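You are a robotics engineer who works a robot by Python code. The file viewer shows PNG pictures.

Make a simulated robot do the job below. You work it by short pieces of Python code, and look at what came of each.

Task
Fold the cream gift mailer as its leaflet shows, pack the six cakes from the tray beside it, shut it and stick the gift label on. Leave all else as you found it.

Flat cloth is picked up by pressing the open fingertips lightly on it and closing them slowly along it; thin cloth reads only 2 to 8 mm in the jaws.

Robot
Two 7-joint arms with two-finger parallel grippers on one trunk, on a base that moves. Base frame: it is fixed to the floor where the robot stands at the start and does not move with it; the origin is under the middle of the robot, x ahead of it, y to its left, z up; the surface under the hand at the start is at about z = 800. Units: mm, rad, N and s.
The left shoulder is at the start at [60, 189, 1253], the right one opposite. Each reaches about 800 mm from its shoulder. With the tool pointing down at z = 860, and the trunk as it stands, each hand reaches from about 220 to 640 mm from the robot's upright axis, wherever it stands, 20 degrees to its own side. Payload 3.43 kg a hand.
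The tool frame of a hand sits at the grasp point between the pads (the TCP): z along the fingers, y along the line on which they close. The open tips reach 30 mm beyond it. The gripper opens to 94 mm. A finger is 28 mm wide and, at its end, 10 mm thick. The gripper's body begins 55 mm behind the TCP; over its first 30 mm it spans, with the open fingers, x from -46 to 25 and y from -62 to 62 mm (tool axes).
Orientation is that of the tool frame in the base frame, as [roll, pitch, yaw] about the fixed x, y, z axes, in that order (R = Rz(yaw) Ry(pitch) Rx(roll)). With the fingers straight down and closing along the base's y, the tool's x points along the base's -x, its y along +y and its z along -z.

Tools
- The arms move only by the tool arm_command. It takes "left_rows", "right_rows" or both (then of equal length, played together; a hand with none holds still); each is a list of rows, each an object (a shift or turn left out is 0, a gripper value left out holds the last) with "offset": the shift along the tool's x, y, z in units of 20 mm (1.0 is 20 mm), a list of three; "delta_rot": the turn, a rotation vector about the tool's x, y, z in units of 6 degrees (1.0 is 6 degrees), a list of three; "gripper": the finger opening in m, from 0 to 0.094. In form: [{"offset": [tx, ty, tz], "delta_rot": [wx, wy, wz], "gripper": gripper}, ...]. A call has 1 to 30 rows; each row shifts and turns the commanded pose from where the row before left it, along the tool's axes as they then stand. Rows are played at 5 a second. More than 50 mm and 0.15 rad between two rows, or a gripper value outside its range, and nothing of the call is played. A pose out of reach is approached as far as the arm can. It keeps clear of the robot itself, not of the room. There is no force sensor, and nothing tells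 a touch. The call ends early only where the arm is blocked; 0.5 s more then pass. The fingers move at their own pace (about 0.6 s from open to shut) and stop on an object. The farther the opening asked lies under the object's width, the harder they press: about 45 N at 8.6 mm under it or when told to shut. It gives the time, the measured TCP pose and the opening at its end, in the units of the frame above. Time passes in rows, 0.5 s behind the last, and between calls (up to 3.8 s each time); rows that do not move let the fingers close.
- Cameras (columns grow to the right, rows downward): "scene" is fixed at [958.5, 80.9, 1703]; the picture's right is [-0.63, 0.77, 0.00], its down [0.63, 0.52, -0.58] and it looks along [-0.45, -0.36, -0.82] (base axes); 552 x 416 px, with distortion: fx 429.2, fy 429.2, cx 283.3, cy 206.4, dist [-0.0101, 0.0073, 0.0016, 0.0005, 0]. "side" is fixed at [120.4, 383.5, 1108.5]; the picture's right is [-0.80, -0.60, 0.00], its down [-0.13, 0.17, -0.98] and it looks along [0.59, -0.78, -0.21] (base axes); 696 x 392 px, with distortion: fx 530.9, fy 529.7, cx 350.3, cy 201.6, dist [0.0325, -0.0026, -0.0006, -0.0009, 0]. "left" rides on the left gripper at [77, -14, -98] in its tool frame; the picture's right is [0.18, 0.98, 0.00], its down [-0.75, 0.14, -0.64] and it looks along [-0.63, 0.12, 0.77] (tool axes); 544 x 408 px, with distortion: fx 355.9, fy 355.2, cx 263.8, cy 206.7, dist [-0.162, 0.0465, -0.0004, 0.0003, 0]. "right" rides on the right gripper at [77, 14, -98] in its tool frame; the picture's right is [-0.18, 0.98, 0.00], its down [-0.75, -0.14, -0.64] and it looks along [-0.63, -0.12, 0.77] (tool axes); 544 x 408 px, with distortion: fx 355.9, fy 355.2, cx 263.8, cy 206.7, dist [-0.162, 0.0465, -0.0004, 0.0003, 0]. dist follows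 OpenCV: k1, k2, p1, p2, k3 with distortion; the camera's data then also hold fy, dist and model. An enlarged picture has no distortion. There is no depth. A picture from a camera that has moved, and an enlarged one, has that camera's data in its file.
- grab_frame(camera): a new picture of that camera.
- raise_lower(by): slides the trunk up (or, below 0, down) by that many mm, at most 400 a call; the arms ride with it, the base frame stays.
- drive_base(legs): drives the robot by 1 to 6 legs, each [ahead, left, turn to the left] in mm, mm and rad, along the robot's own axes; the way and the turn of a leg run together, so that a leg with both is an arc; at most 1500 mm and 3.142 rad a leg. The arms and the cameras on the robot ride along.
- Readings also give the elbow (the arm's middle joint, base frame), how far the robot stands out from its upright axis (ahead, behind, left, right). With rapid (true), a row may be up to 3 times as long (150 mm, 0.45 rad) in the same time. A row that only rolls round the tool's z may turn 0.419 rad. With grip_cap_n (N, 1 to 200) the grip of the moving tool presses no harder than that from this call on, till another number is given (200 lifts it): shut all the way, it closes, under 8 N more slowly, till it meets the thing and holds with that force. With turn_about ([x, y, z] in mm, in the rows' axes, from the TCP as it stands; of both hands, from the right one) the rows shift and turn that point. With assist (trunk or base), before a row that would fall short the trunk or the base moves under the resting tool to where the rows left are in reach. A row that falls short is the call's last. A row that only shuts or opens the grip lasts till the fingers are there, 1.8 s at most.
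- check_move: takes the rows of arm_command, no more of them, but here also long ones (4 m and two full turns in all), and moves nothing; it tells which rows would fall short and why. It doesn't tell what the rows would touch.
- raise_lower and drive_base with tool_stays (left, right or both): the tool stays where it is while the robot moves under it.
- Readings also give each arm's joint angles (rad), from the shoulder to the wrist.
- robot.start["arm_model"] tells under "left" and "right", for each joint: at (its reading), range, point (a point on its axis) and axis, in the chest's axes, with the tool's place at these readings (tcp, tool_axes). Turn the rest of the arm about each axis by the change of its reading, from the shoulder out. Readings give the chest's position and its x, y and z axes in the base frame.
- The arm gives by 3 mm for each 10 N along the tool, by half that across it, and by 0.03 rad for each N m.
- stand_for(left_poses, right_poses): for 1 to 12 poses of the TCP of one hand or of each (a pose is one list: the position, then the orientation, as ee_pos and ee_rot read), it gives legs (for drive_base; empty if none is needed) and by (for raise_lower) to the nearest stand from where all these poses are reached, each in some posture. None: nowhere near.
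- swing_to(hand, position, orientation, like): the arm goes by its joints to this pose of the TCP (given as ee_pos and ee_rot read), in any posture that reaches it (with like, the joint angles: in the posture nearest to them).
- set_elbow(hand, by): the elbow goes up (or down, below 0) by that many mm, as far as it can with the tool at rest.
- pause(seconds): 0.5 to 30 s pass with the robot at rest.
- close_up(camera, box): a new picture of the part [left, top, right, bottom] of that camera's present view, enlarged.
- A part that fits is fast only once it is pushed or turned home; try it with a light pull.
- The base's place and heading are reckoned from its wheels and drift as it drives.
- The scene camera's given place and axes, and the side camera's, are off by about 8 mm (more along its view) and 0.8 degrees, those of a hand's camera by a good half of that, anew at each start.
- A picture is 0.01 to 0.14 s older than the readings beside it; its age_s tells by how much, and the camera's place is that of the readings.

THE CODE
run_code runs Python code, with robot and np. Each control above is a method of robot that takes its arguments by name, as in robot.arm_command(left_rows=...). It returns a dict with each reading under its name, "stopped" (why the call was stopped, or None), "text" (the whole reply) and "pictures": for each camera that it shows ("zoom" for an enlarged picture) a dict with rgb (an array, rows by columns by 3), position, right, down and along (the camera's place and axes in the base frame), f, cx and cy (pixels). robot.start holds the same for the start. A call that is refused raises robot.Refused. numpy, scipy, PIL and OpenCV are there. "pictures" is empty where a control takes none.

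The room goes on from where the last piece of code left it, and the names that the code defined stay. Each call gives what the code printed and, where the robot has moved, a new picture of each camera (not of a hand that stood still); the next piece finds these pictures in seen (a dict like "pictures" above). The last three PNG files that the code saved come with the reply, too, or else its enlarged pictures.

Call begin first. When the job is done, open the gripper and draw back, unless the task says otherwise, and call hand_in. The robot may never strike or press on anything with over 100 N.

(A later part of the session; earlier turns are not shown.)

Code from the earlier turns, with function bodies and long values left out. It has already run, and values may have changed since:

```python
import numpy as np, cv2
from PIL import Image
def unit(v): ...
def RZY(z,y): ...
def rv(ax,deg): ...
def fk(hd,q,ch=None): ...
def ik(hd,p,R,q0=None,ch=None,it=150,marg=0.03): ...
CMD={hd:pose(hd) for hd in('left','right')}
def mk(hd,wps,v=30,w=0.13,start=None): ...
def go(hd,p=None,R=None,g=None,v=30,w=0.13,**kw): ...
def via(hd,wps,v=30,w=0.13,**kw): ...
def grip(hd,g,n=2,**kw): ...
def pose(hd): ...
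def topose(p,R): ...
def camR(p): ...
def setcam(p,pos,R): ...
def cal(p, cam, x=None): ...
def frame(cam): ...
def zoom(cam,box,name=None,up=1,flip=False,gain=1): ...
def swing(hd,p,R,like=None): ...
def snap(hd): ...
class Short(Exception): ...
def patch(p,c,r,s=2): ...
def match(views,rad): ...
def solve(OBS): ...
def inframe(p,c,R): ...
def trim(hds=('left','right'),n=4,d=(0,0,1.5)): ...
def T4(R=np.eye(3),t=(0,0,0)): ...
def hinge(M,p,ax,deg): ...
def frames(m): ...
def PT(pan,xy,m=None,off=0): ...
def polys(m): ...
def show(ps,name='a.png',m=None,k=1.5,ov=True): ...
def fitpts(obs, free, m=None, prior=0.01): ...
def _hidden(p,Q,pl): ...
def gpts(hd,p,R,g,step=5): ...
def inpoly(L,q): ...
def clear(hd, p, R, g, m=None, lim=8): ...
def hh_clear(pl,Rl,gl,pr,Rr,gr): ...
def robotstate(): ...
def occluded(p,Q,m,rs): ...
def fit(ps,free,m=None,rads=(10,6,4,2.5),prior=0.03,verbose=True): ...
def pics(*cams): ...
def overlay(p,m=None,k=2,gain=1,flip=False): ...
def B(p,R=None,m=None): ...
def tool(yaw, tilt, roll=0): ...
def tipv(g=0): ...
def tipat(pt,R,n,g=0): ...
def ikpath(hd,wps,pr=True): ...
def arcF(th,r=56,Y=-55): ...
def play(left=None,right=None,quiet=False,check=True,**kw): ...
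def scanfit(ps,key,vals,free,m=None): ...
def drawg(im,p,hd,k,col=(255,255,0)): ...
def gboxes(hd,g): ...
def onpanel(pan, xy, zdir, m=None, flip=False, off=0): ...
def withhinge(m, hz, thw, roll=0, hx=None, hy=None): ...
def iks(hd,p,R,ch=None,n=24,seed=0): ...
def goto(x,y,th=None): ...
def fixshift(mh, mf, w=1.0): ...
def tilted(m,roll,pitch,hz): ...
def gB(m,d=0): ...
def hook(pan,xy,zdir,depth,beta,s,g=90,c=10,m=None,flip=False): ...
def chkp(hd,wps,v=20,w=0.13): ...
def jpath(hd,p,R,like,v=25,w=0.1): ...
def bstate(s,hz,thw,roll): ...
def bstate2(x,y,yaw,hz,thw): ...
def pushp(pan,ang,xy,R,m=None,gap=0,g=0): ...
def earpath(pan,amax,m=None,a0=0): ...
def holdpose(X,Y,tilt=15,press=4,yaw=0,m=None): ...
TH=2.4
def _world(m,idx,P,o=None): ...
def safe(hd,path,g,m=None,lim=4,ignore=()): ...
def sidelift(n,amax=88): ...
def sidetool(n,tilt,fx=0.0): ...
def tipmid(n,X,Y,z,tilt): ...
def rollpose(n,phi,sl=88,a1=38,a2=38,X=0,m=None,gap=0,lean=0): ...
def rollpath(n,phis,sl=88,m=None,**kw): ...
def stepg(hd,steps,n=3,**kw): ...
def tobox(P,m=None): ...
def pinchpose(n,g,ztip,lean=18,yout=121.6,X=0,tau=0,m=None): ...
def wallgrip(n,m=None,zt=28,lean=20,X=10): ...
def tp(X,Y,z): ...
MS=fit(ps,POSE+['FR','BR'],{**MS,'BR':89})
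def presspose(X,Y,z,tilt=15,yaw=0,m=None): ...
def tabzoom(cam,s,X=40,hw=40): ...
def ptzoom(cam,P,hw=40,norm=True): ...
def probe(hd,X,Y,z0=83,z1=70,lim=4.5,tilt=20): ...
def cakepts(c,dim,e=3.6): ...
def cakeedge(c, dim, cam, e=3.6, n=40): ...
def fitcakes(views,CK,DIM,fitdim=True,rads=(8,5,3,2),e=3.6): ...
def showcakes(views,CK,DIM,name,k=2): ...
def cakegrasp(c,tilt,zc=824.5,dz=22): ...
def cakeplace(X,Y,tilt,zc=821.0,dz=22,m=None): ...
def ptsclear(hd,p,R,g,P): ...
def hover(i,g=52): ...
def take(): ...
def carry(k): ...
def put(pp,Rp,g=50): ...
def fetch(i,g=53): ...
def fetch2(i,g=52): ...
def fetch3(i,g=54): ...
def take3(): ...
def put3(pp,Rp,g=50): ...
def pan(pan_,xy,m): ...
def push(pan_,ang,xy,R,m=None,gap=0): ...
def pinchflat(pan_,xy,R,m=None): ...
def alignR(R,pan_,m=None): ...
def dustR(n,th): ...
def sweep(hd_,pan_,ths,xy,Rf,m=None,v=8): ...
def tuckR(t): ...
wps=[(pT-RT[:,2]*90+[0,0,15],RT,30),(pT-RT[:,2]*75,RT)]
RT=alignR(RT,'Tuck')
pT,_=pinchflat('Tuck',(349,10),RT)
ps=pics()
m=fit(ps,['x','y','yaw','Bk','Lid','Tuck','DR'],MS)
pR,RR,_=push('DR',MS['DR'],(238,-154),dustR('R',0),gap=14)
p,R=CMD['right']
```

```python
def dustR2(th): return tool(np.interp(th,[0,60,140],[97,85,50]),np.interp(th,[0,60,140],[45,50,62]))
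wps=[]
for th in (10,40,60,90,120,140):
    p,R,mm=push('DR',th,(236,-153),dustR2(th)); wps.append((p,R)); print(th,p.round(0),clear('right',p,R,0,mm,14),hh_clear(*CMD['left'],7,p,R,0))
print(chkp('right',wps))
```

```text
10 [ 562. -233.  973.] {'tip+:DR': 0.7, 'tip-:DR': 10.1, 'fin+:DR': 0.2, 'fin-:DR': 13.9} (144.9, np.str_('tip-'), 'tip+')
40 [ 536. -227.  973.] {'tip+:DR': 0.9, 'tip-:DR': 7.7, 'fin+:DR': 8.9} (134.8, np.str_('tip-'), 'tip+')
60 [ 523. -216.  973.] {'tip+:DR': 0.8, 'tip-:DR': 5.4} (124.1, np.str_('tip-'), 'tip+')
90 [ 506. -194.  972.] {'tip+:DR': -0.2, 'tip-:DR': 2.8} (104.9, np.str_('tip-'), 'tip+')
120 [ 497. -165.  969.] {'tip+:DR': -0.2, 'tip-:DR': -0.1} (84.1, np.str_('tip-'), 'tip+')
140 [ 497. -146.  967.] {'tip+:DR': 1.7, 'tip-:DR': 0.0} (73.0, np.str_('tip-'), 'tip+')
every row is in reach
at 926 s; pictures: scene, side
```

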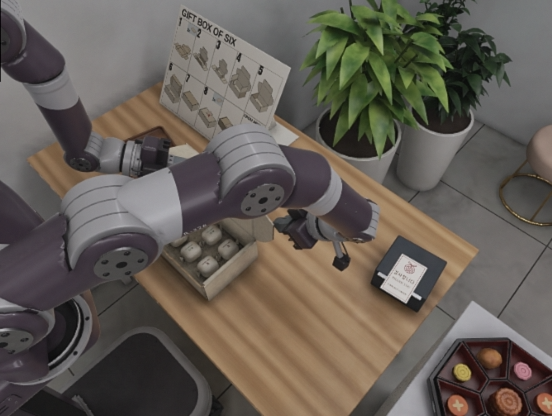

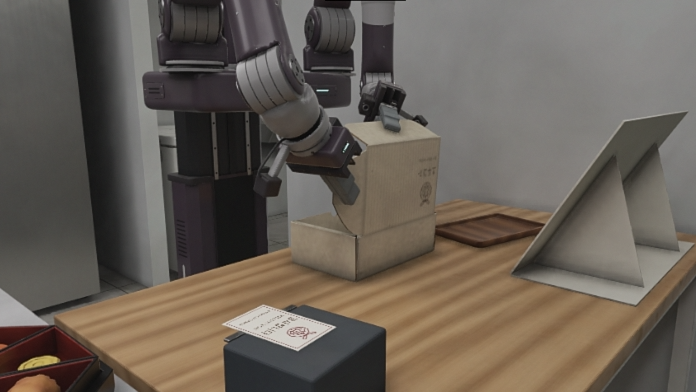

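```python
sweep('right','DR',np.arange(5,78,7),(236,-153),dustR2,MS)
ps=pics(); m=fit(ps,['x','y','yaw','Bk','Lid','DR','Tuck'],dict(MS,DR=70),rads=(14,8,5,2.5))
assert abs(m['yaw']-MS['yaw'])<6 and abs(m['DR']-72)<15
mm=dict(m); 
for k in('x','y','yaw','Lid','Bk'): mm[k]=(m[k]+MS[k])/2
sweep('right','DR',[82,90,98,106,114,122,129,135],(236,-153),dustR2,mm)
ps=pics(); m=fit(ps,['x','y','yaw','Bk','Lid','DR','Tuck'],dict(mm,DR=132),rads=(14,8,5,2.5)); show(ps[:2],'a.png',m,k=1)
```

```text
right t 928.8 pos [ 513.4 -207.1  972.7] err [ 0.4 -0.9  0. ] rerr [ 0.1 -0.  -0.1] grip 0.1 q [ 0.48  0.97  0.28  1.71 -1.98 -0.98  0.21]
x=466.4 y=-51.6 yaw=-0.7 Bk=88.4 Lid=-4.4 DR=73.6 Tuck=70.8 | n [125, 238, 119, 398] med 0.26
right t 931.4 pos [ 496.1 -151.4  967.8] err [ 1.3 -1.4 -0.2] rerr [0.1 0.3 0. ] grip 0.1 q [ 0.41  0.87  0.57  1.92 -1.22 -1.13 -0.23]
x=471.2 y=-52.7 yaw=0.1 Bk=89.9 Lid=-5.4 DR=134.0 Tuck=70.0 | n [112, 188, 17, 405] med 0.23
at 931 s; pictures: scene, right, side, a.png
```

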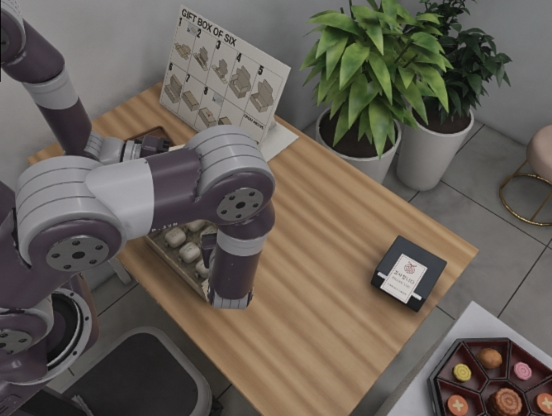

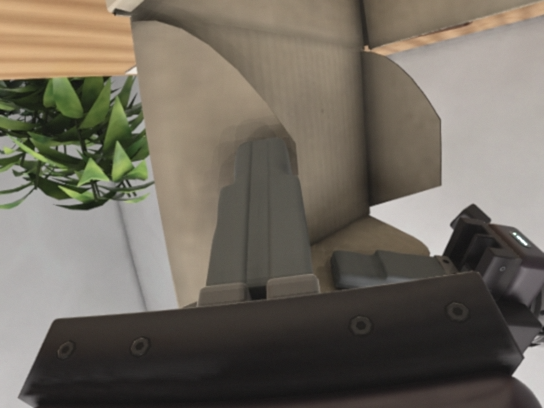

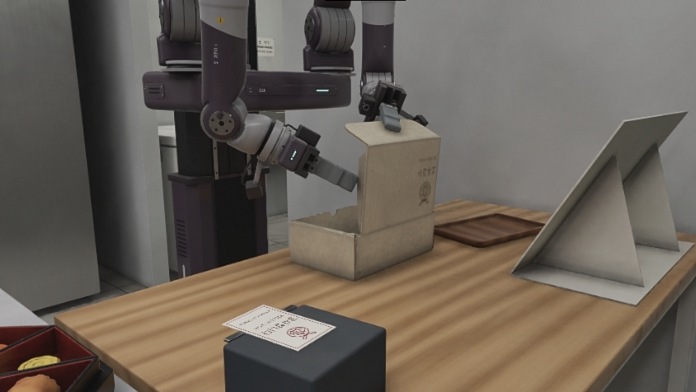

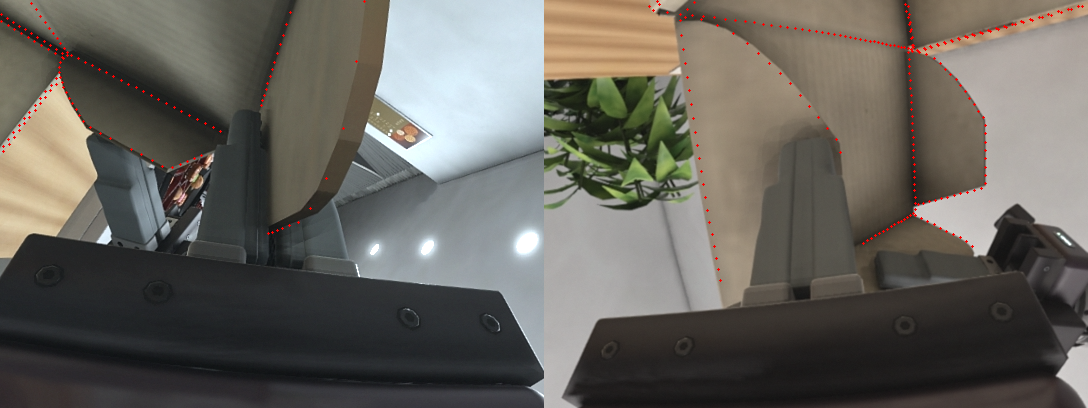

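```python
MS.update(m)
sweep('right','DR',[137],(236,-152),dustR2,MS)
sweep('right','DR',[125,112,100,88,76],(236,-152),lambda t:dustR2(135),MS)
go('right',[440,-200,1000],tool(15,42))
ps=pics(); m=scanfit(ps,'DR',[85,95],['x','y','yaw','Bk','Lid','DR','DL','Tuck'],MS); MS.update(m); show(ps[1:2],'a.png',m,k=2)
```

```text
right t 932.0 pos [ 497.3 -149.5  967.9] err [-0.7 -0.4  0.1] rerr [ 0. -0. -0.] grip 0.1 q [ 0.4   0.87  0.58  1.92 -1.19 -1.15 -0.24]
right t 934.4 pos [ 500.4 -204.   968. ] err [-0.2 -0.7 -0.7] rerr [-0.1  0.3 -0.1] grip 0.1 q [ 0.56  0.9   0.51  1.86 -1.41 -1.08 -0.14]
right t 936.1 pos [ 440.2 -200.1  999.1] err [ 0.2 -0.1 -0.9] rerr [0.2 0.1 0.1] grip 0.1 q [ 0.28  0.52  0.71  2.32 -0.41 -1.1  -0.23]
x=475.7 y=-53.3 yaw=-0.1 Bk=89.7 Lid=-3.6 DR=91.1 DL=95.7(±4) Tuck=68.8 | n [125, 180, 173, 417] med 0.29
at 936 s; pictures: scene, right, side, a.png
```

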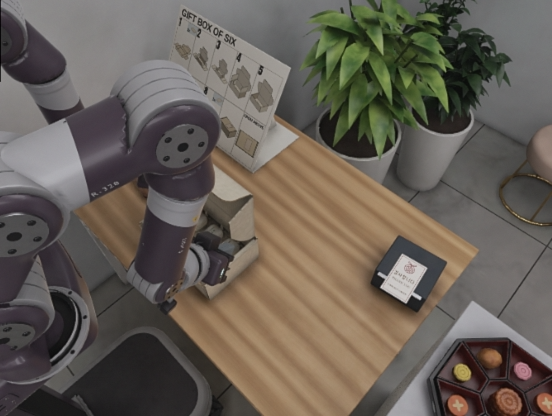

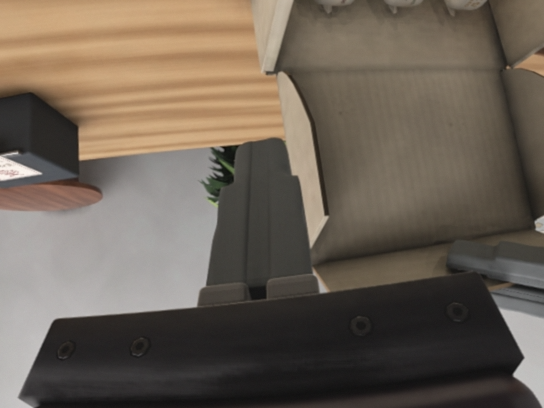

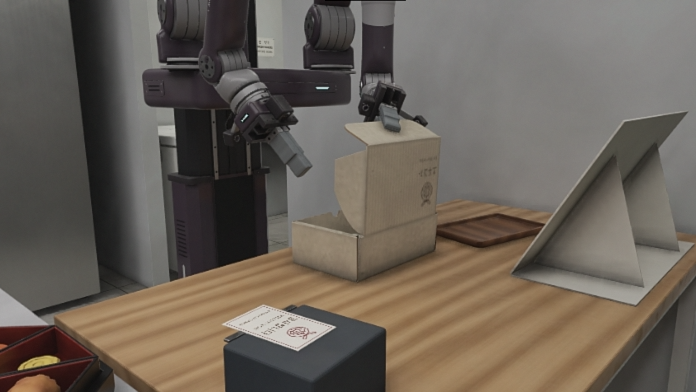

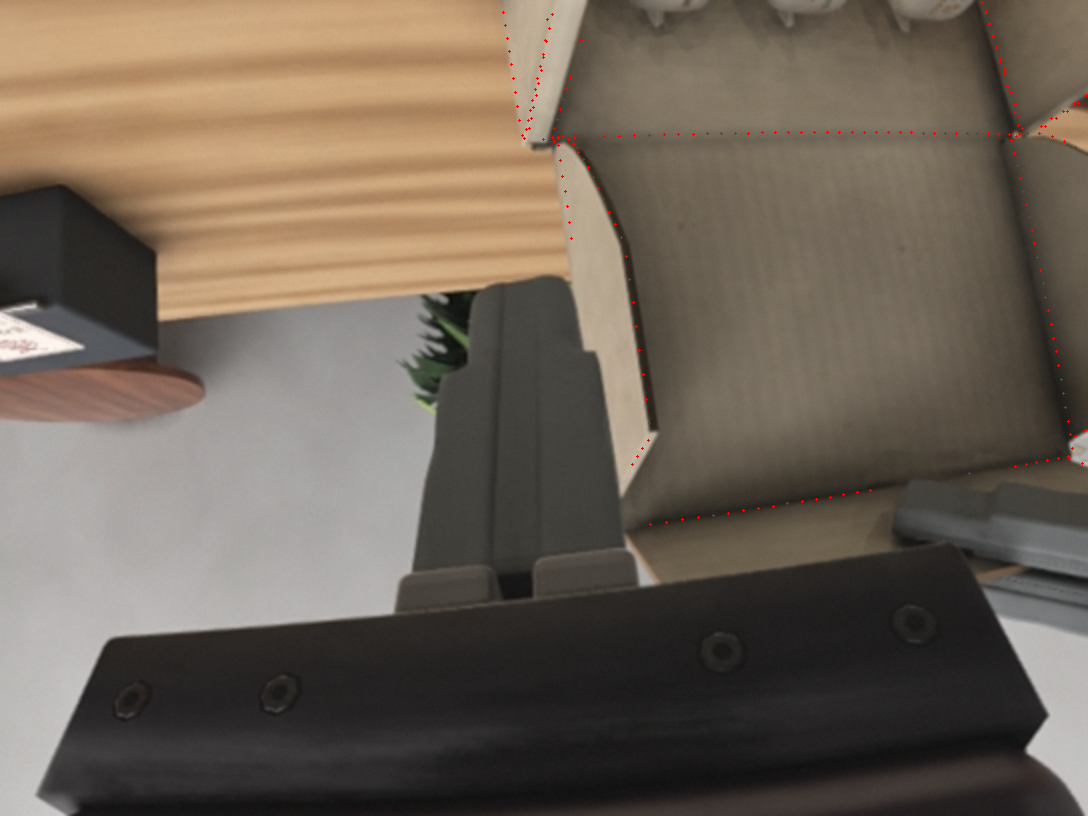

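```python
MS['DL']=93
def rimhold(z,X=-35,Y=-115.5,lean=13,tilt=16,g=94,m=None):
    R=rv([1,0,0],lean)@tool(0,tilt)
    tipc=np.array([X,Y,z+12.5*np.sin(np.radians(tilt))])
    return B(tipc-R@np.array([0,g/2+5,32]),R,m)
p,R=rimhold(76); print(p.round(0),R[:,2].round(2), ik('right',p,R)[0].round(2))
for L in (0,30,50,65,80,90): print(L,clear('right',p,R,94,dict(MS,Lid=L,Tuck=90),9))
def straddle(phi,tau,s1,s2,Y=-25,m=None,lean=18,gap1=0,gap2=0):
    m=dict(m or MS); m['Lid']=phi+90-m['Bk']; m['Tuck']=tau
    Q1,n1=pan('Lid',(297.5-s1,Y),m); Q2,n2=pan('Tuck',(297+s2,Y),m); Q1=Q1+n1*(TH+gap1); Q2=Q2+n2*(TH+gap2)
    y=unit(Q1-Q2); e=frames(m)['base'][:3,1]; z=np.cross(y,e); z*=-np.sign(z[2]); l=np.radians(lean)
    R=RZY(z*np.cos(l)-e*np.sin(l),y); g=np.linalg.norm(Q1-Q2)
    return (Q1+Q2)/2-z*(31*np.cos(l)+12.5*np.sin(l))+e*31*np.sin(l),R,g,m
for a in [(20,69,38,69),(30,69,42,62),(40,72,45,56),(48,80,46,52),(54,95,46,50),(58,107,46,50),(62,107,46,50),(67,104,46,50)]:
    p,R,g,mm=straddle(*a); print(a,p.round(0),R[:,2].round(2),R[:,0].round(2),round(g,1),clear('left',p,R,g,mm,6),hh_clear(p,R,g,*rimhold(76),94), tobox(pan('Tuck',(366,0),mm)[0],mm).round(0), ik('left',p,R,q0=[-0.3,0.7,0.3,1.9,-1,-0.5,-0.8])[0].round(2))
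```

```text
[ 432. -226.  898.] [ 0.28  0.22 -0.94] [ 0.34  0.86  0.5   2.06 -0.59 -0.56  0.24]
0 {'tip+:FR': 2.9, 'tip+:SR': -2.3, 'tip+:SR2': -2.1, 'tip+:SR3': -0.5}
30 {'tip+:FR': 2.9, 'tip+:SR': -2.3, 'tip+:SR2': -2.1, 'tip+:SR3': -0.5}
50 {'tip+:DR': 5.6, 'fin+:DR': 6.7, 'tip+:FR': 2.9, 'tip+:SR': -2.3, 'tip+:SR2': -2.1, 'tip+:SR3': -0.5}
65 {'tip+:DR': 4.2, 'fin+:DR': 6.1, 'tip+:FR': 2.9, 'tip+:SR': -2.3, 'tip+:SR2': -2.1, 'tip+:SR3': -0.5}
80 {'tip+:Lid': 7.0, 'fin+:Lid': 6.8, 'tip+:DR': 3.7, 'fin+:DR': 6.8, 'tip+:FR': 2.9, 'tip+:SR': -2.3, 'tip+:SR2': -2.1, 'tip+:SR3': -0.5}
90 {'tip+:Lid': 3.3, 'tip+:DR': 3.3, 'tip+:FR': 2.9, 'tip+:SR': -2.3, 'tip+:SR2': -2.1, 'tip+:SR3': -0.5}
(20, 69, 38, 69) [ 489.  -69. 1028.] [-0.39 -0.31 -0.87] [-0.13  0.95 -0.28] 92.2 {'tip+:Lid': 0.7, 'tip-:Tuck': 0.3} (97.2, np.str_('tip-'), 'body') [-42.   0. 215.] [-0.43  1.08 -0.23  1.7  -2.56 -0.94  1.64]
(30, 69, 42, 62) [ 470.  -69. 1013.] [-0.29 -0.31 -0.9 ] [-0.09  0.95 -0.29] 88.8 {'tip+:Lid': 0.7, 'tip-:Tuck': 0.6} (92.3, np.str_('tip-'), 'body') [-65.   0. 192.] [-0.46  1.02 -0.21  1.86 -2.47 -0.72  1.52]
(40, 72, 45, 56) [453. -69. 995.] [-0.16 -0.31 -0.94] [-0.05  0.95 -0.3 ] 84.4 {'tip+:Lid': 1.1, 'tip-:Tuck': 0.4} (86.5, np.str_('tip-'), 'body') [-81.   0. 162.] [-0.52  0.97 -0.18  2.03 -2.25 -0.46  1.28]
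(48, 80, 46, 52) [440. -69. 978.] [ 0.02 -0.31 -0.95] [ 0.01  0.95 -0.31] 77.9 {'tip+:Lid': 0.7, 'tip-:Tuck': 0.5} (81.9, np.str_('tip-'), 'fin+') [-86.   0. 131.] [-0.59  0.91 -0.07  2.14 -1.44 -0.25  0.49]
(54, 95, 46, 50) [431. -69. 961.] [ 0.23 -0.31 -0.92] [ 0.08  0.95 -0.3 ] 68.1 {'tip+:Lid': 0.8, 'tip-:Tuck': 0.7} (77.1, np.str_('tip-'), 'fin+') [-77.   0. 103.] [-0.69  0.67  0.46  1.97 -0.25 -0.36 -0.66]
(58, 107, 46, 50) [427. -69. 949.] [ 0.4  -0.31 -0.86] [ 0.13  0.95 -0.28] 60.8 {'tip+:Lid': 0.9, 'tip-:Tuck': 0.7} (73.8, np.str_('tip-'), 'fin+') [-65.   0.  87.] [-0.78  0.66  0.6   1.95  0.11 -0.6  -0.97]
(62, 107, 46, 50) [422. -69. 940.] [ 0.46 -0.31 -0.83] [ 0.15  0.95 -0.27] 60.8 {'tip+:Lid': 0.9, 'tip-:Tuck': 0.7} (73.8, np.str_('tip-'), 'fin+') [-66.  -0.  77.] [-0.82  0.69  0.65  1.94  0.2  -0.71 -1.01]
(67, 104, 46, 50) [416. -69. 929.] [ 0.51 -0.31 -0.8 ] [ 0.17  0.95 -0.26] 62.7 {'tip-:F': 1.7, 'tip+:Lid': 0.8, 'tip-:Tuck': 0.7} (75.7, np.str_('tip-'), 'tip+') [-69.   0.  65.] [-0.87  0.73  0.69  1.91  0.26 -0.81 -1.03]
at 936 s; pictures: none, as the robot has not moved
```

```python
p,R=rimhold(100); go('right',[420,-240,990],tool(5,30),g=94,quiet=True)
play(right=safe('right',mk('right',[(p,R)],20,0.1),94,MS,6),quiet=True)
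grip('left',30,3,quiet=True)
p,R=CMD['left']; go('left',p-R[:,2]*85,R,v=15,quiet=True)
ps=pics(); m=fit(ps,['x','y','yaw','F','Bk','Lid','DR','Tuck'],MS); MS.update(m)
for z_ in (82,78,75,73,71):
    p,R=rimhold(z_); go('right',p,R,v=4 if z_>80 else 2)
    e=pose('right')[0][2]-p[2]
    if e>4.2: break
ps=pics(); m=fit(ps,['x','y','yaw','F','Bk','Lid','DR','Tuck'],MS); MS.update(m); show(ps[1:2],'a.png',m,k=2)
```

```text
x=475.4 y=-54.1 yaw=0.2 F=89.1 Bk=89.6 Lid=-3.2 DR=94.0 Tuck=68.4 | n [171, 169, 31, 422] med 0.32
right t 942.4 pos [ 431.8 -226.9  902. ] err [-0.3  0.4 -1.7] rerr [0.  0.4 0.1] grip 93.6 q [ 0.34  0.79  0.52  2.08 -0.62 -0.53  0.27]
right t 943.1 pos [ 432.7 -227.5  899.3] err [ 0.7 -0.2 -0.4] rerr [0.  0.4 0.1] grip 93.6 q [ 0.34  0.8   0.52  2.07 -0.62 -0.53  0.26]
right t 943.8 pos [ 431.8 -227.5  897.6] err [-0.2 -0.2  0.9] rerr [0.4 0.3 0.2] grip 93.7 q [ 0.34  0.81  0.52  2.06 -0.63 -0.53  0.27]
right t 944.4 pos [ 432.5 -226.5  897.3] err [0.4 0.8 2.6] rerr [0.7 0.3 0.1] grip 93.5 q [ 0.35  0.82  0.52  2.06 -0.65 -0.54  0.28]
right t 944.9 pos [ 432.4 -226.2  896.8] err [0.4 1.1 4.1] rerr [1.1 0.1 0.2] grip 93.6 q [ 0.35  0.82  0.52  2.06 -0.66 -0.54  0.29]
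x=475.5 y=-52.7 yaw=0.2 F=89.7 Bk=89.1 Lid=-2.2 DR=92.5 Tuck=68.2 | n [159, 142, 11, 400] med 0.28
at 945 s; pictures: scene, right, left, side, a.png
```

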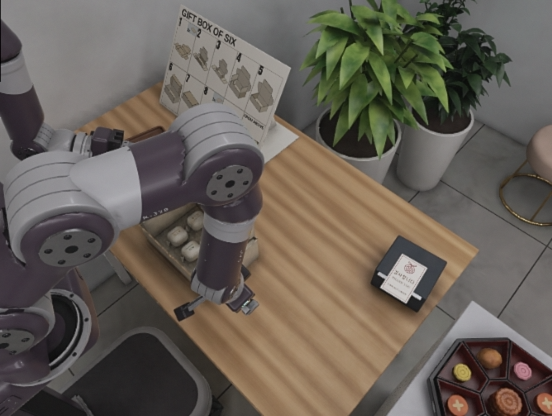

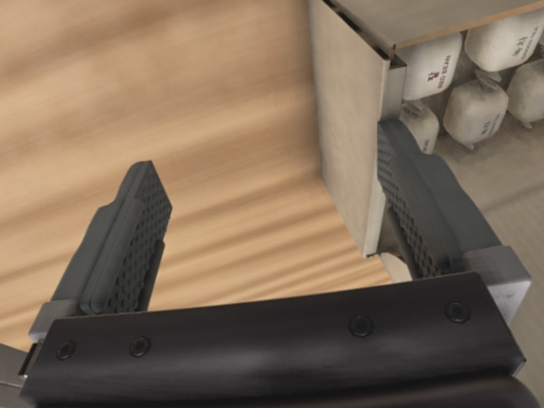

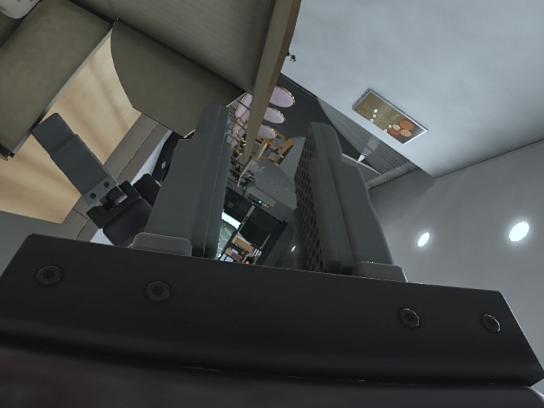

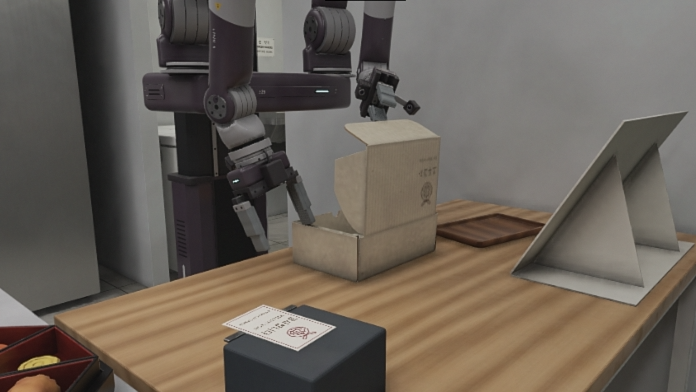

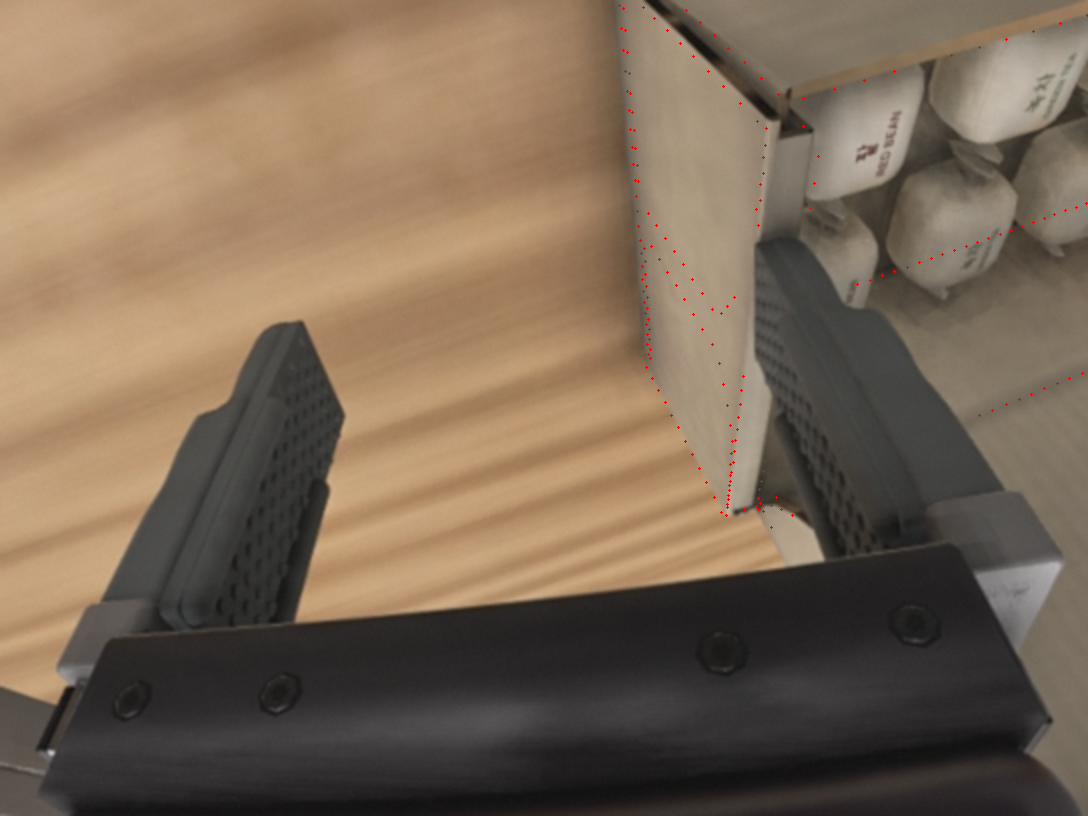

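```python
def lidpush(phi,s1,beta,g=94,Y=-25,lean=28,gap=0,m=None):
    m=dict(m or MS); m['Lid']=phi+90-m['Bk']
    Q1,n1=pan('Lid',(297.5-s1,Y),m); Q1=Q1+n1*(TH+gap); Fb=frames(m)['base'][:3,:3]; b=np.radians(beta); l=np.radians(lean)
    z=Fb@[np.sin(b),0,-np.cos(b)]; y=Fb@[np.cos(b),0,np.sin(b)]; e=Fb[:,1]
    R=RZY(z*np.cos(l)-e*np.sin(l),y)
    return Q1-y*g/2-z*(31*np.cos(l)+12.5*np.sin(l))+e*31*np.sin(l),R,g,m
S1=lambda f:np.interp(f,[0,40],[30,44]); BE=lambda f:np.interp(f,[0,20,42],[-18,-20,-7])
q=[-0.2,0.9,0,1.6,-2.2,-0.95,1.2]
for f in(-3,10,20,30,42):
    p,R,g,mm=lidpush(f,S1(f),BE(f)); q=ik('left',p,R,q0=q)[0]; print(f,p.round(0),clear('left',p,R,g,mm,14),q.round(2))
p0,R0,_,_=lidpush(-3,S1(0),BE(0),gap=6)
p,R=CMD['left']; wps=[(p+[10,20,55],rv([0,1,0],-30)@tool(-90,42),94),(p0-R0[:,2]*100,R0),(p0,R0)]
path=safe('left',mk('left',wps,18,0.09),94,MS,3); print(chkp('left',wps))
```

```text
-3 [ 527.  -63. 1039.] {'tip+:Lid': 1.1, 'fin+:Lid': 7.7, 'tip+:Tuck': 9.0, 'fin+:Tuck': 9.0} [-0.34  0.93 -0.01  1.6  -2.39 -0.89  1.43]
10 [ 502.  -63. 1035.] {'tip+:Lid': 0.7, 'fin+:Lid': 13.1, 'tip-:Tuck': 6.4, 'fin-:Tuck': 7.8} [-0.36  0.88  0.03  1.68 -2.34 -0.85  1.38]
20 [ 485.  -63. 1027.] {'tip+:Lid': 0.6, 'tip-:Tuck': 2.2} [-0.37  0.87  0.05  1.73 -2.3  -0.82  1.34]
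30 [ 464.  -63. 1013.] {'tip+:Lid': 0.9, 'tip-:Tuck': -0.4} [-0.4   0.8   0.12  1.85 -2.13 -0.65  1.13]
42 [443. -63. 993.] {'tip+:Lid': 1.2, 'tip-:Tuck': 1.8} [-0.45  0.72  0.26  1.93 -1.77 -0.5   0.75]
every row is in reach
at 945 s; pictures: scene, side
```

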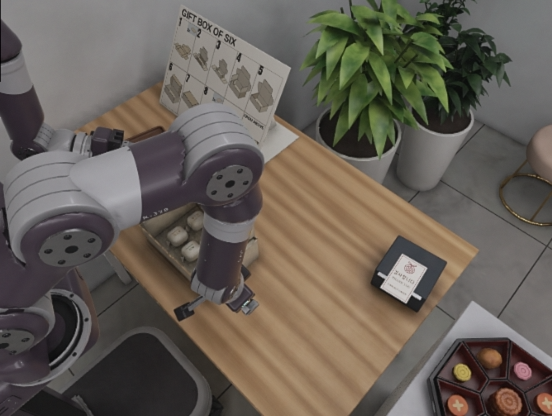

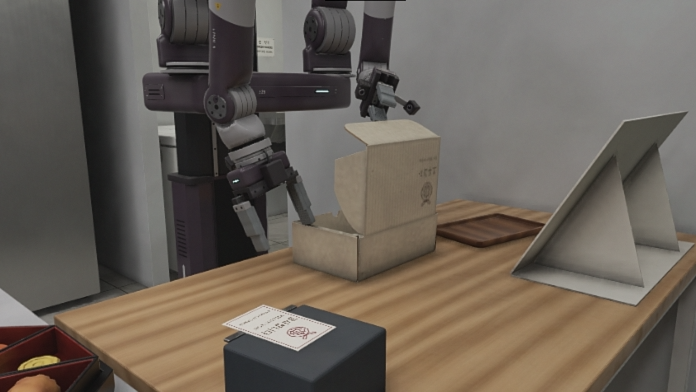

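```python
S1=lambda f:np.interp(f,[0,42],[28,38])
p0,R0,_,_=lidpush(-3,S1(0),BE(0),gap=6)
p,R=CMD['left']; wps=[(p+[10,20,55],rv([0,1,0],-30)@tool(-90,42),94),(p0-R0[:,2]*100,R0),(p0,R0)]
play(left=safe('left',mk('left',wps,18,0.09),94,MS,3),grip_cap_n=20)
via('left',[lidpush(f,S1(f),BE(f))[:2] for f in np.arange(-2,36,3.7)],v=8,w=0.06)
ps=pics(); m=fit(ps,['x','y','yaw','Bk','Lid','DR','DL','Tuck'],dict(MS,Lid=35+90-MS['Bk']),rads=(14,8,5,2.5)); show(ps[:2],'a.png',m,k=1.5)
```

```text
left t 949.8 pos [ 532.3  -63.  1041.5] err [-1.1 -0.   1.2] rerr [-0.  -0.2 -0. ] grip 93.5 q [-0.33  0.9   0.05  1.55 -2.4  -0.91  1.44]
left t 953.5 pos [ 451.9  -62.1 1011.9] err [0.  1.1 2.4] rerr [-0.  -0.6  0. ] grip 93.5 q [-0.42  0.68  0.26  1.87 -2.   -0.57  0.99]
x=473.2 y=-52.0 yaw=1.0 Bk=91.7 Lid=29.7 DR=90.2 DL=93.0(±33) Tuck=68.6 | n [83, 148, 10, 338] med 0.31
at 953 s; pictures: scene, left, side, a.png
```

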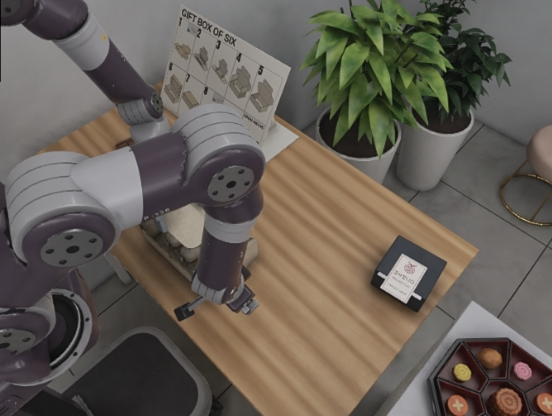

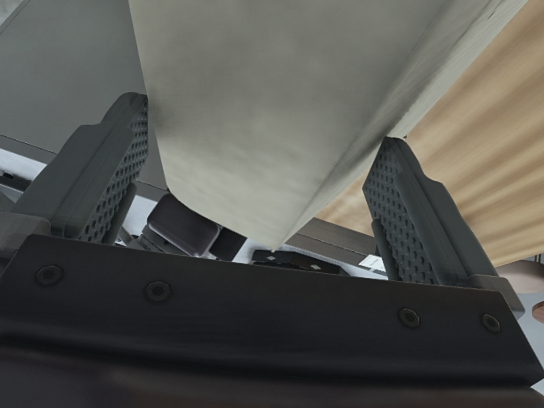

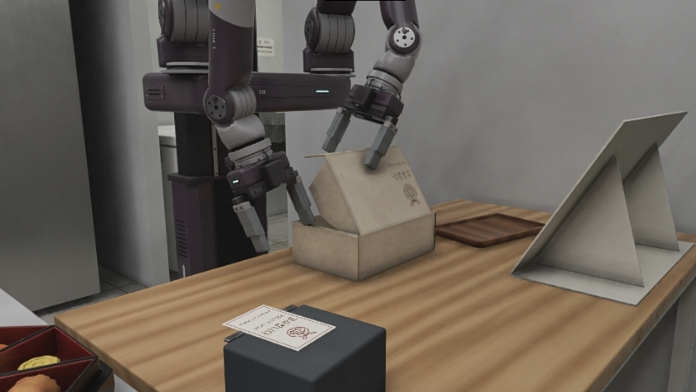

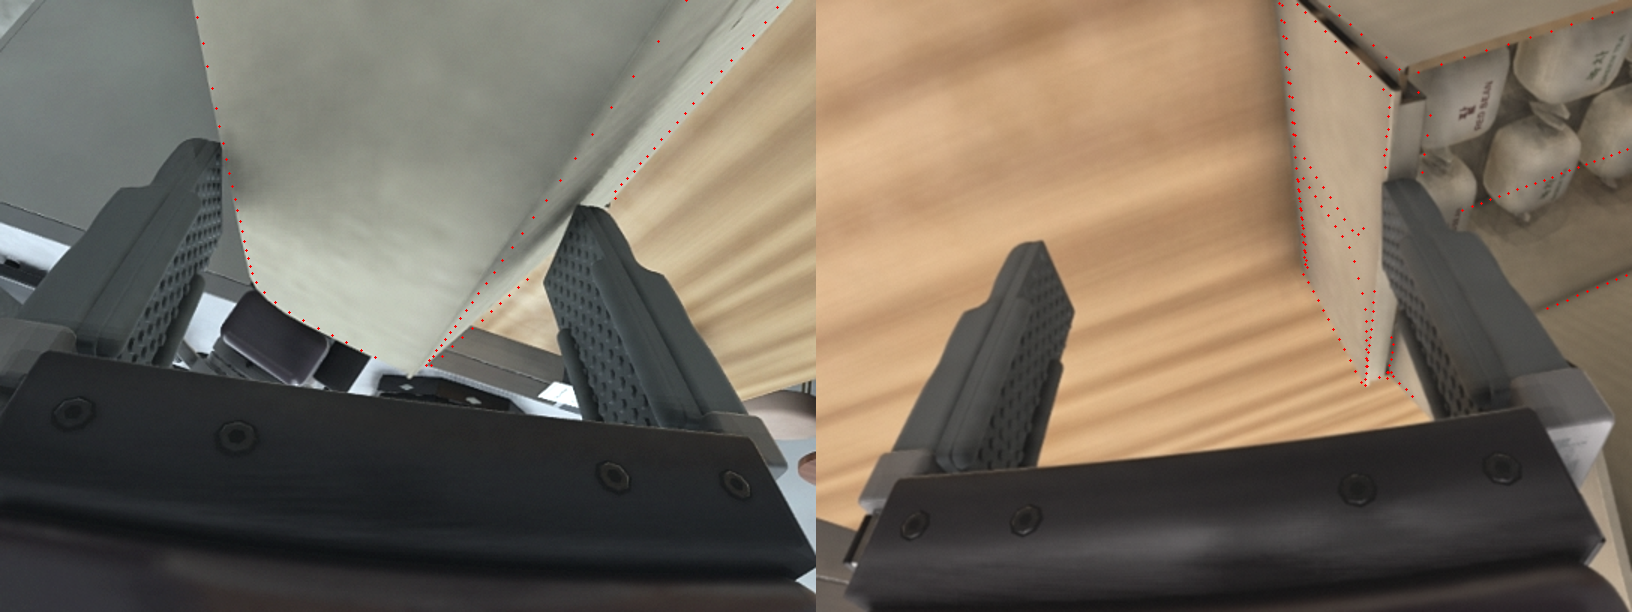

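```python
MS.update(x=473.5,y=-52.2,yaw=0.8,Bk=91.5,Lid=29.9,Tuck=68.6,DR=91)
def st(phi,tau,s1=44,s2=52,**kw):
    kw.setdefault('lean',28); kw.setdefault('gap1',-2.5); kw.setdefault('gap2',-1)
    return straddle(phi,tau,s1,s2,**kw)[:3]
steps=[st(36,68,42,62),st(40,71,44,57),st(44,76,45,54),st(48,84,45,52)]
print([round(s[2],1) for s in steps])
stepg('left',steps,n=4)
ps=pics('left','right','side',('side',[270,150,450,290])); m=fit(ps,['x','y','yaw','Bk','Lid','DR','Tuck'],dict(MS,Lid=46.5,Tuck=84),rads=(14,8,5,2.5)); show(ps[3:],'a.png',m,k=1.5)
```

```text
[np.float64(87.1), np.float64(82.8), np.float64(78.6), np.float64(72.7)]
left t 957.1 pos [436.1 -63.1 983.5] err [1.8 0.  8.3] rerr [-0.2 -2.7 -0.3] grip 86.7 q [-0.52  0.41  0.77  1.78 -1.18 -0.4   0.15]
x=476.0 y=-52.8 yaw=1.4 Bk=94.0 Lid=37.2 DR=92.1 Tuck=72.3 | n [71, 141, 317, 311] med 0.25
at 957 s; pictures: scene, left, side, a.png
```

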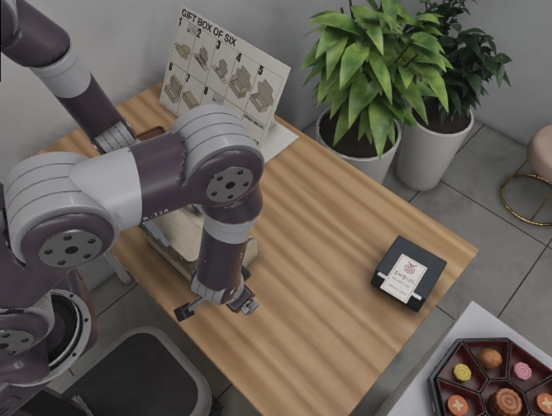

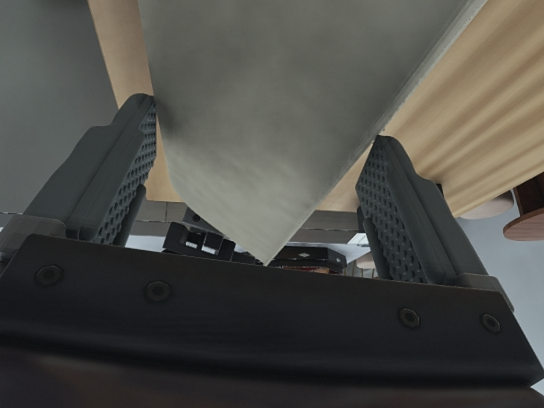

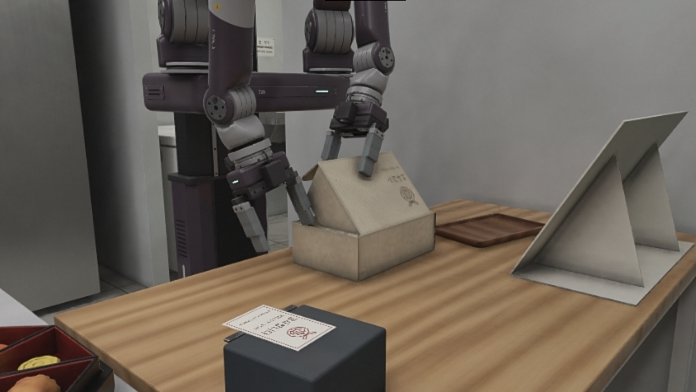

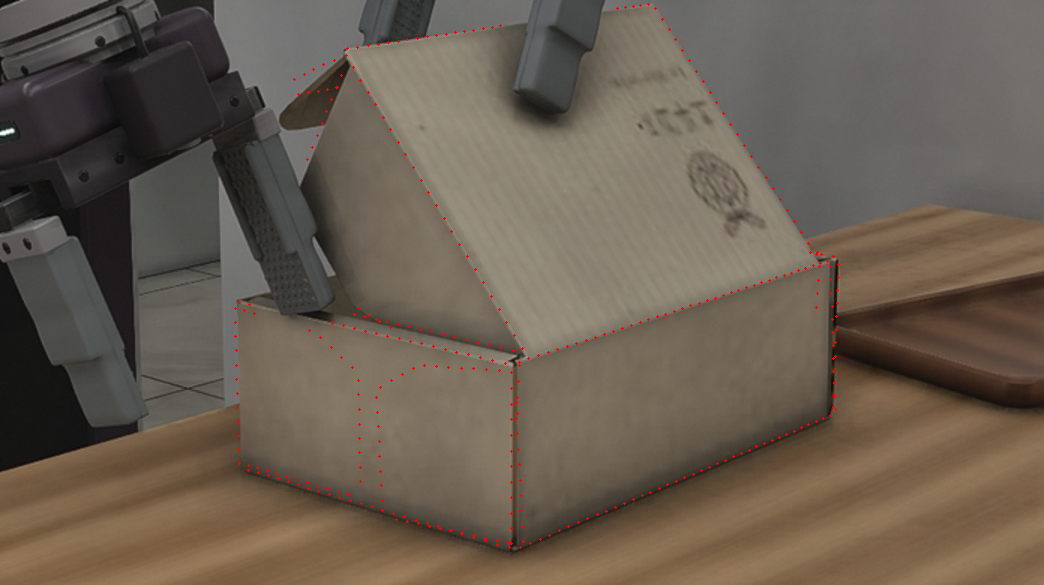

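```python
za=zoom('side',[380,170,470,240],'b.png')
stepg('left',[st(44,76,45,54)[:2]+(72.7,),st(40,71,44,57)[:2]+(94,)],n=4)
via('left',[lidpush(f,S1(f),BE(f))[:2] for f in (35,28,21,14,7)],v=8,w=0.06)
p,R=CMD['left']; go('left',p-R[:,2]*80,R,v=15)
ps=pics(); m=scanfit(ps,'Lid',[8,16,24],['x','y','yaw','Bk','Lid','DR','Tuck'],MS); show(ps[:1]+ps[3:],'a.png',m,k=1.2)
```

```text
left t 959.7 pos [447.7 -62.8 996.4] err [0.8 0.2 1.9] rerr [-0.1 -0.4 -0.1] grip 93.8 q [-0.44  0.7   0.3   1.87 -1.88 -0.54  0.87]
left t 962.5 pos [ 502.4  -61.6 1039.9] err [-0.   0.6  0.8] rerr [-0.1 -0.1  0.1] grip 93.7 q [-0.35  0.83  0.08  1.68 -2.33 -0.84  1.38]
left t 964.1 pos [ 524.3  -25.  1106.5] err [-0.3 -0.6  0.5] rerr [-0.1 -0.2  0.2] grip 93.7 q [-0.26  0.73  0.02  1.67 -2.46 -1.    1.47]
x=471.9 y=-53.4 yaw=1.1 Bk=90.6 Lid=25.0 DR=92.8 Tuck=69.1 | n [87, 149, 9, 386] med 0.28
at 964 s; pictures: scene, left, side, b.png, a.png
```

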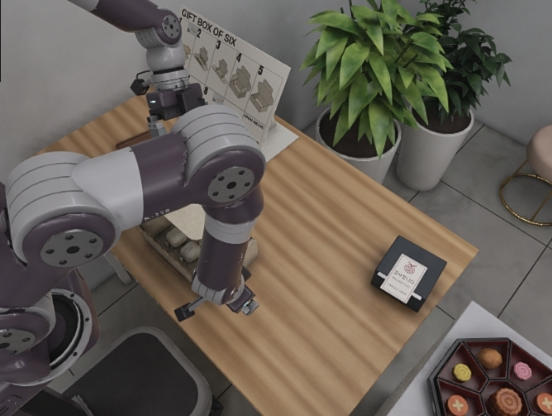

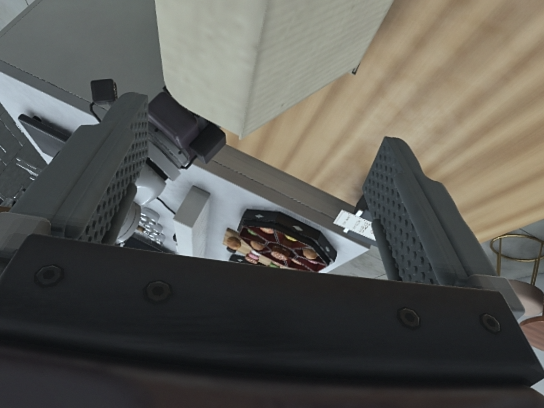

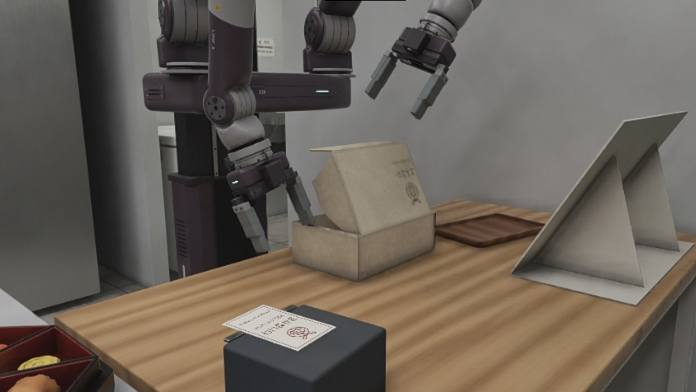

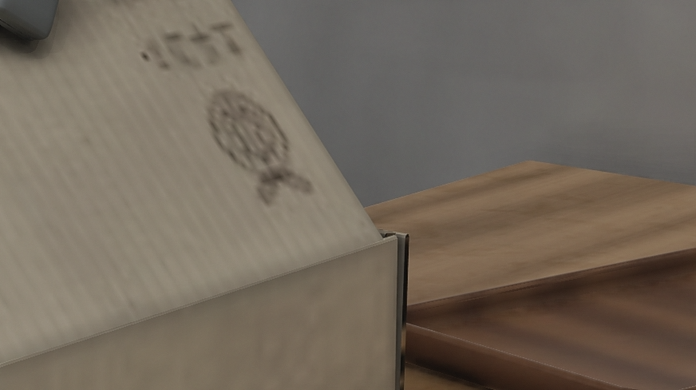

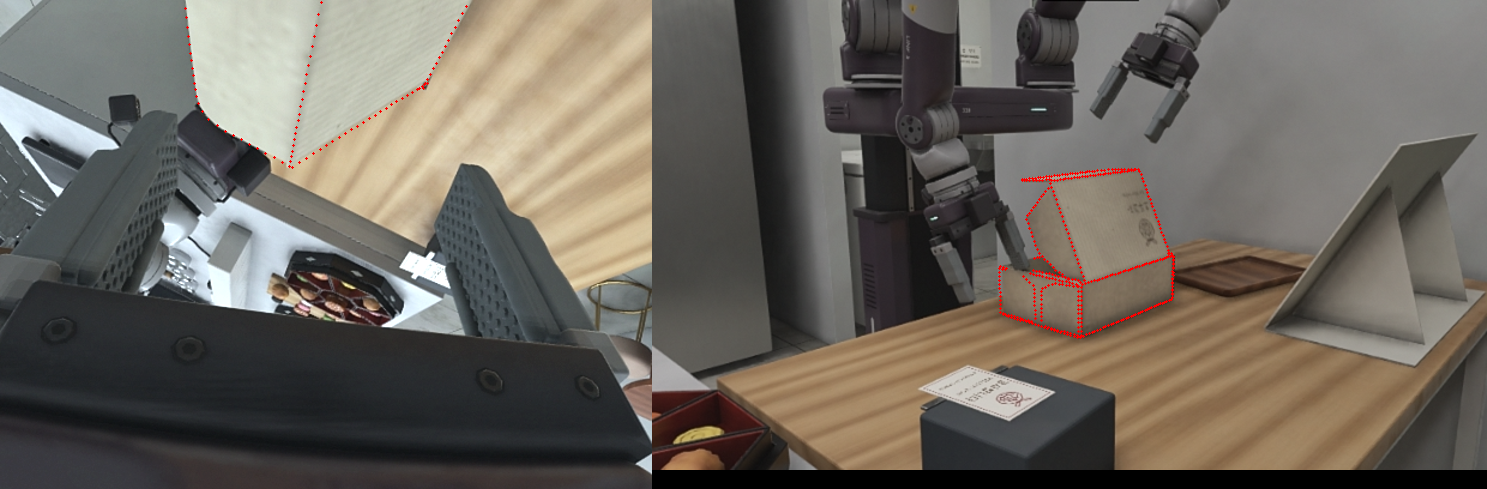

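```python
MS.update(m)
p=np.array([400,105,950.]); R=tool(-5,35)
via('left',[([480,90,1090],tool(-60,35))],v=25,w=0.1,quiet=True)
q=ik('left',p,R,q0=[-0.3,0.4,0.9,2.1,0.1,-0.9,0])[0]
play(left=safe('left',jpath('left',p+[0,20,50],R,q),94,MS,10),quiet=True); go('left',p,R)
ps=pics(); m=fit(ps,['x','y','yaw','Bk','Lid','DR','DL','Tuck'],MS)
Image.fromarray(ptzoom('left',B([45,107,80]),hw=60)).resize((1088,816),Image.LANCZOS).save('a.png')
```

```text
TOO NEAR left {'tip-:Tuck': -5.9}
Traceback (most recent call last):
  File "code168", line 5, in <module>
    play(left=safe('left',jpath('left',p+[0,20,50],R,q),94,MS,10),quiet=True); go('left',p,R)
              ~~~~^^^^^^^^^^^^^^^^^^^^^^^^^^^^^^^^^^^^^^^^^^^^^^^
  File "code74", line 20, in safe
    if bad: print('TOO NEAR',hd,bad); raise Short()
                                      ^^^^^^^^^^^^^
Short
at 966 s; pictures: scene, left, side
```

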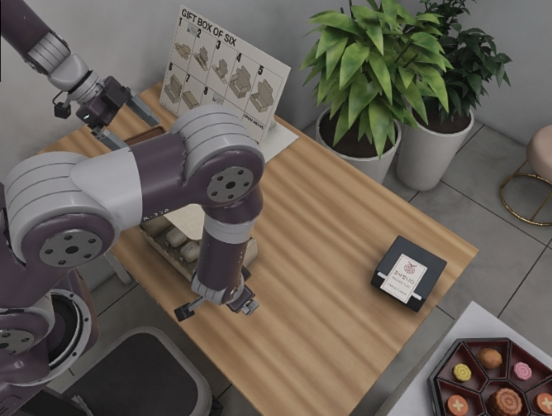

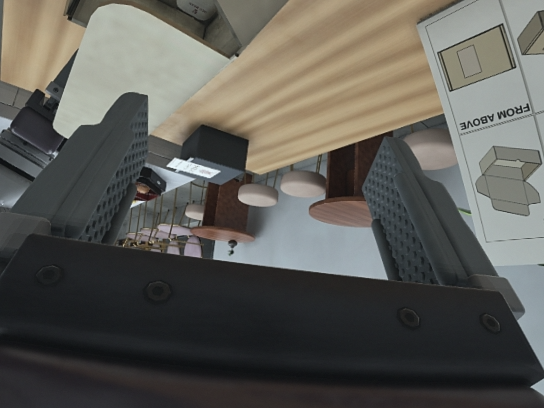

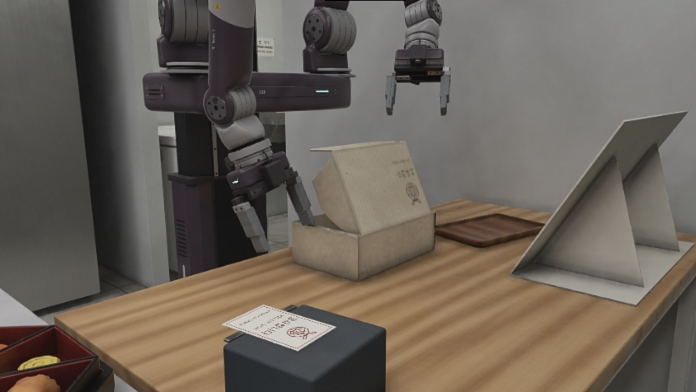

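```python
p=np.array([430,110,940.]); R=tool(-8,30)
wps=[([440,150,1030],tool(-25,32),0),(p,R)]
play(left=safe('left',mk('left',wps,25,0.1),10,MS,10))
ps=pics(); m=fit(ps,['x','y','yaw','Bk','Lid','DR','DL','Tuck'],MS)
Image.fromarray(ptzoom('left',B([45,107,80]),hw=60)).resize((1088,816),Image.LANCZOS).save('a.png')
```

```text
left t 968.8 pos [430.1 109.8 939.2] err [ 0.1 -0.2 -0.8] rerr [-0. -0. -0.] grip 37.7 q [-0.34  0.25  1.2   1.87  0.16 -0.7   0.06]
x=471.2 y=-53.7 yaw=1.2 Bk=90.2 Lid=25.2 DR=92.8 DL=94.4 Tuck=68.8 | n [100, 150, 10, 373] med 0.21
at 970 s; pictures: scene, left, side, a.png
```

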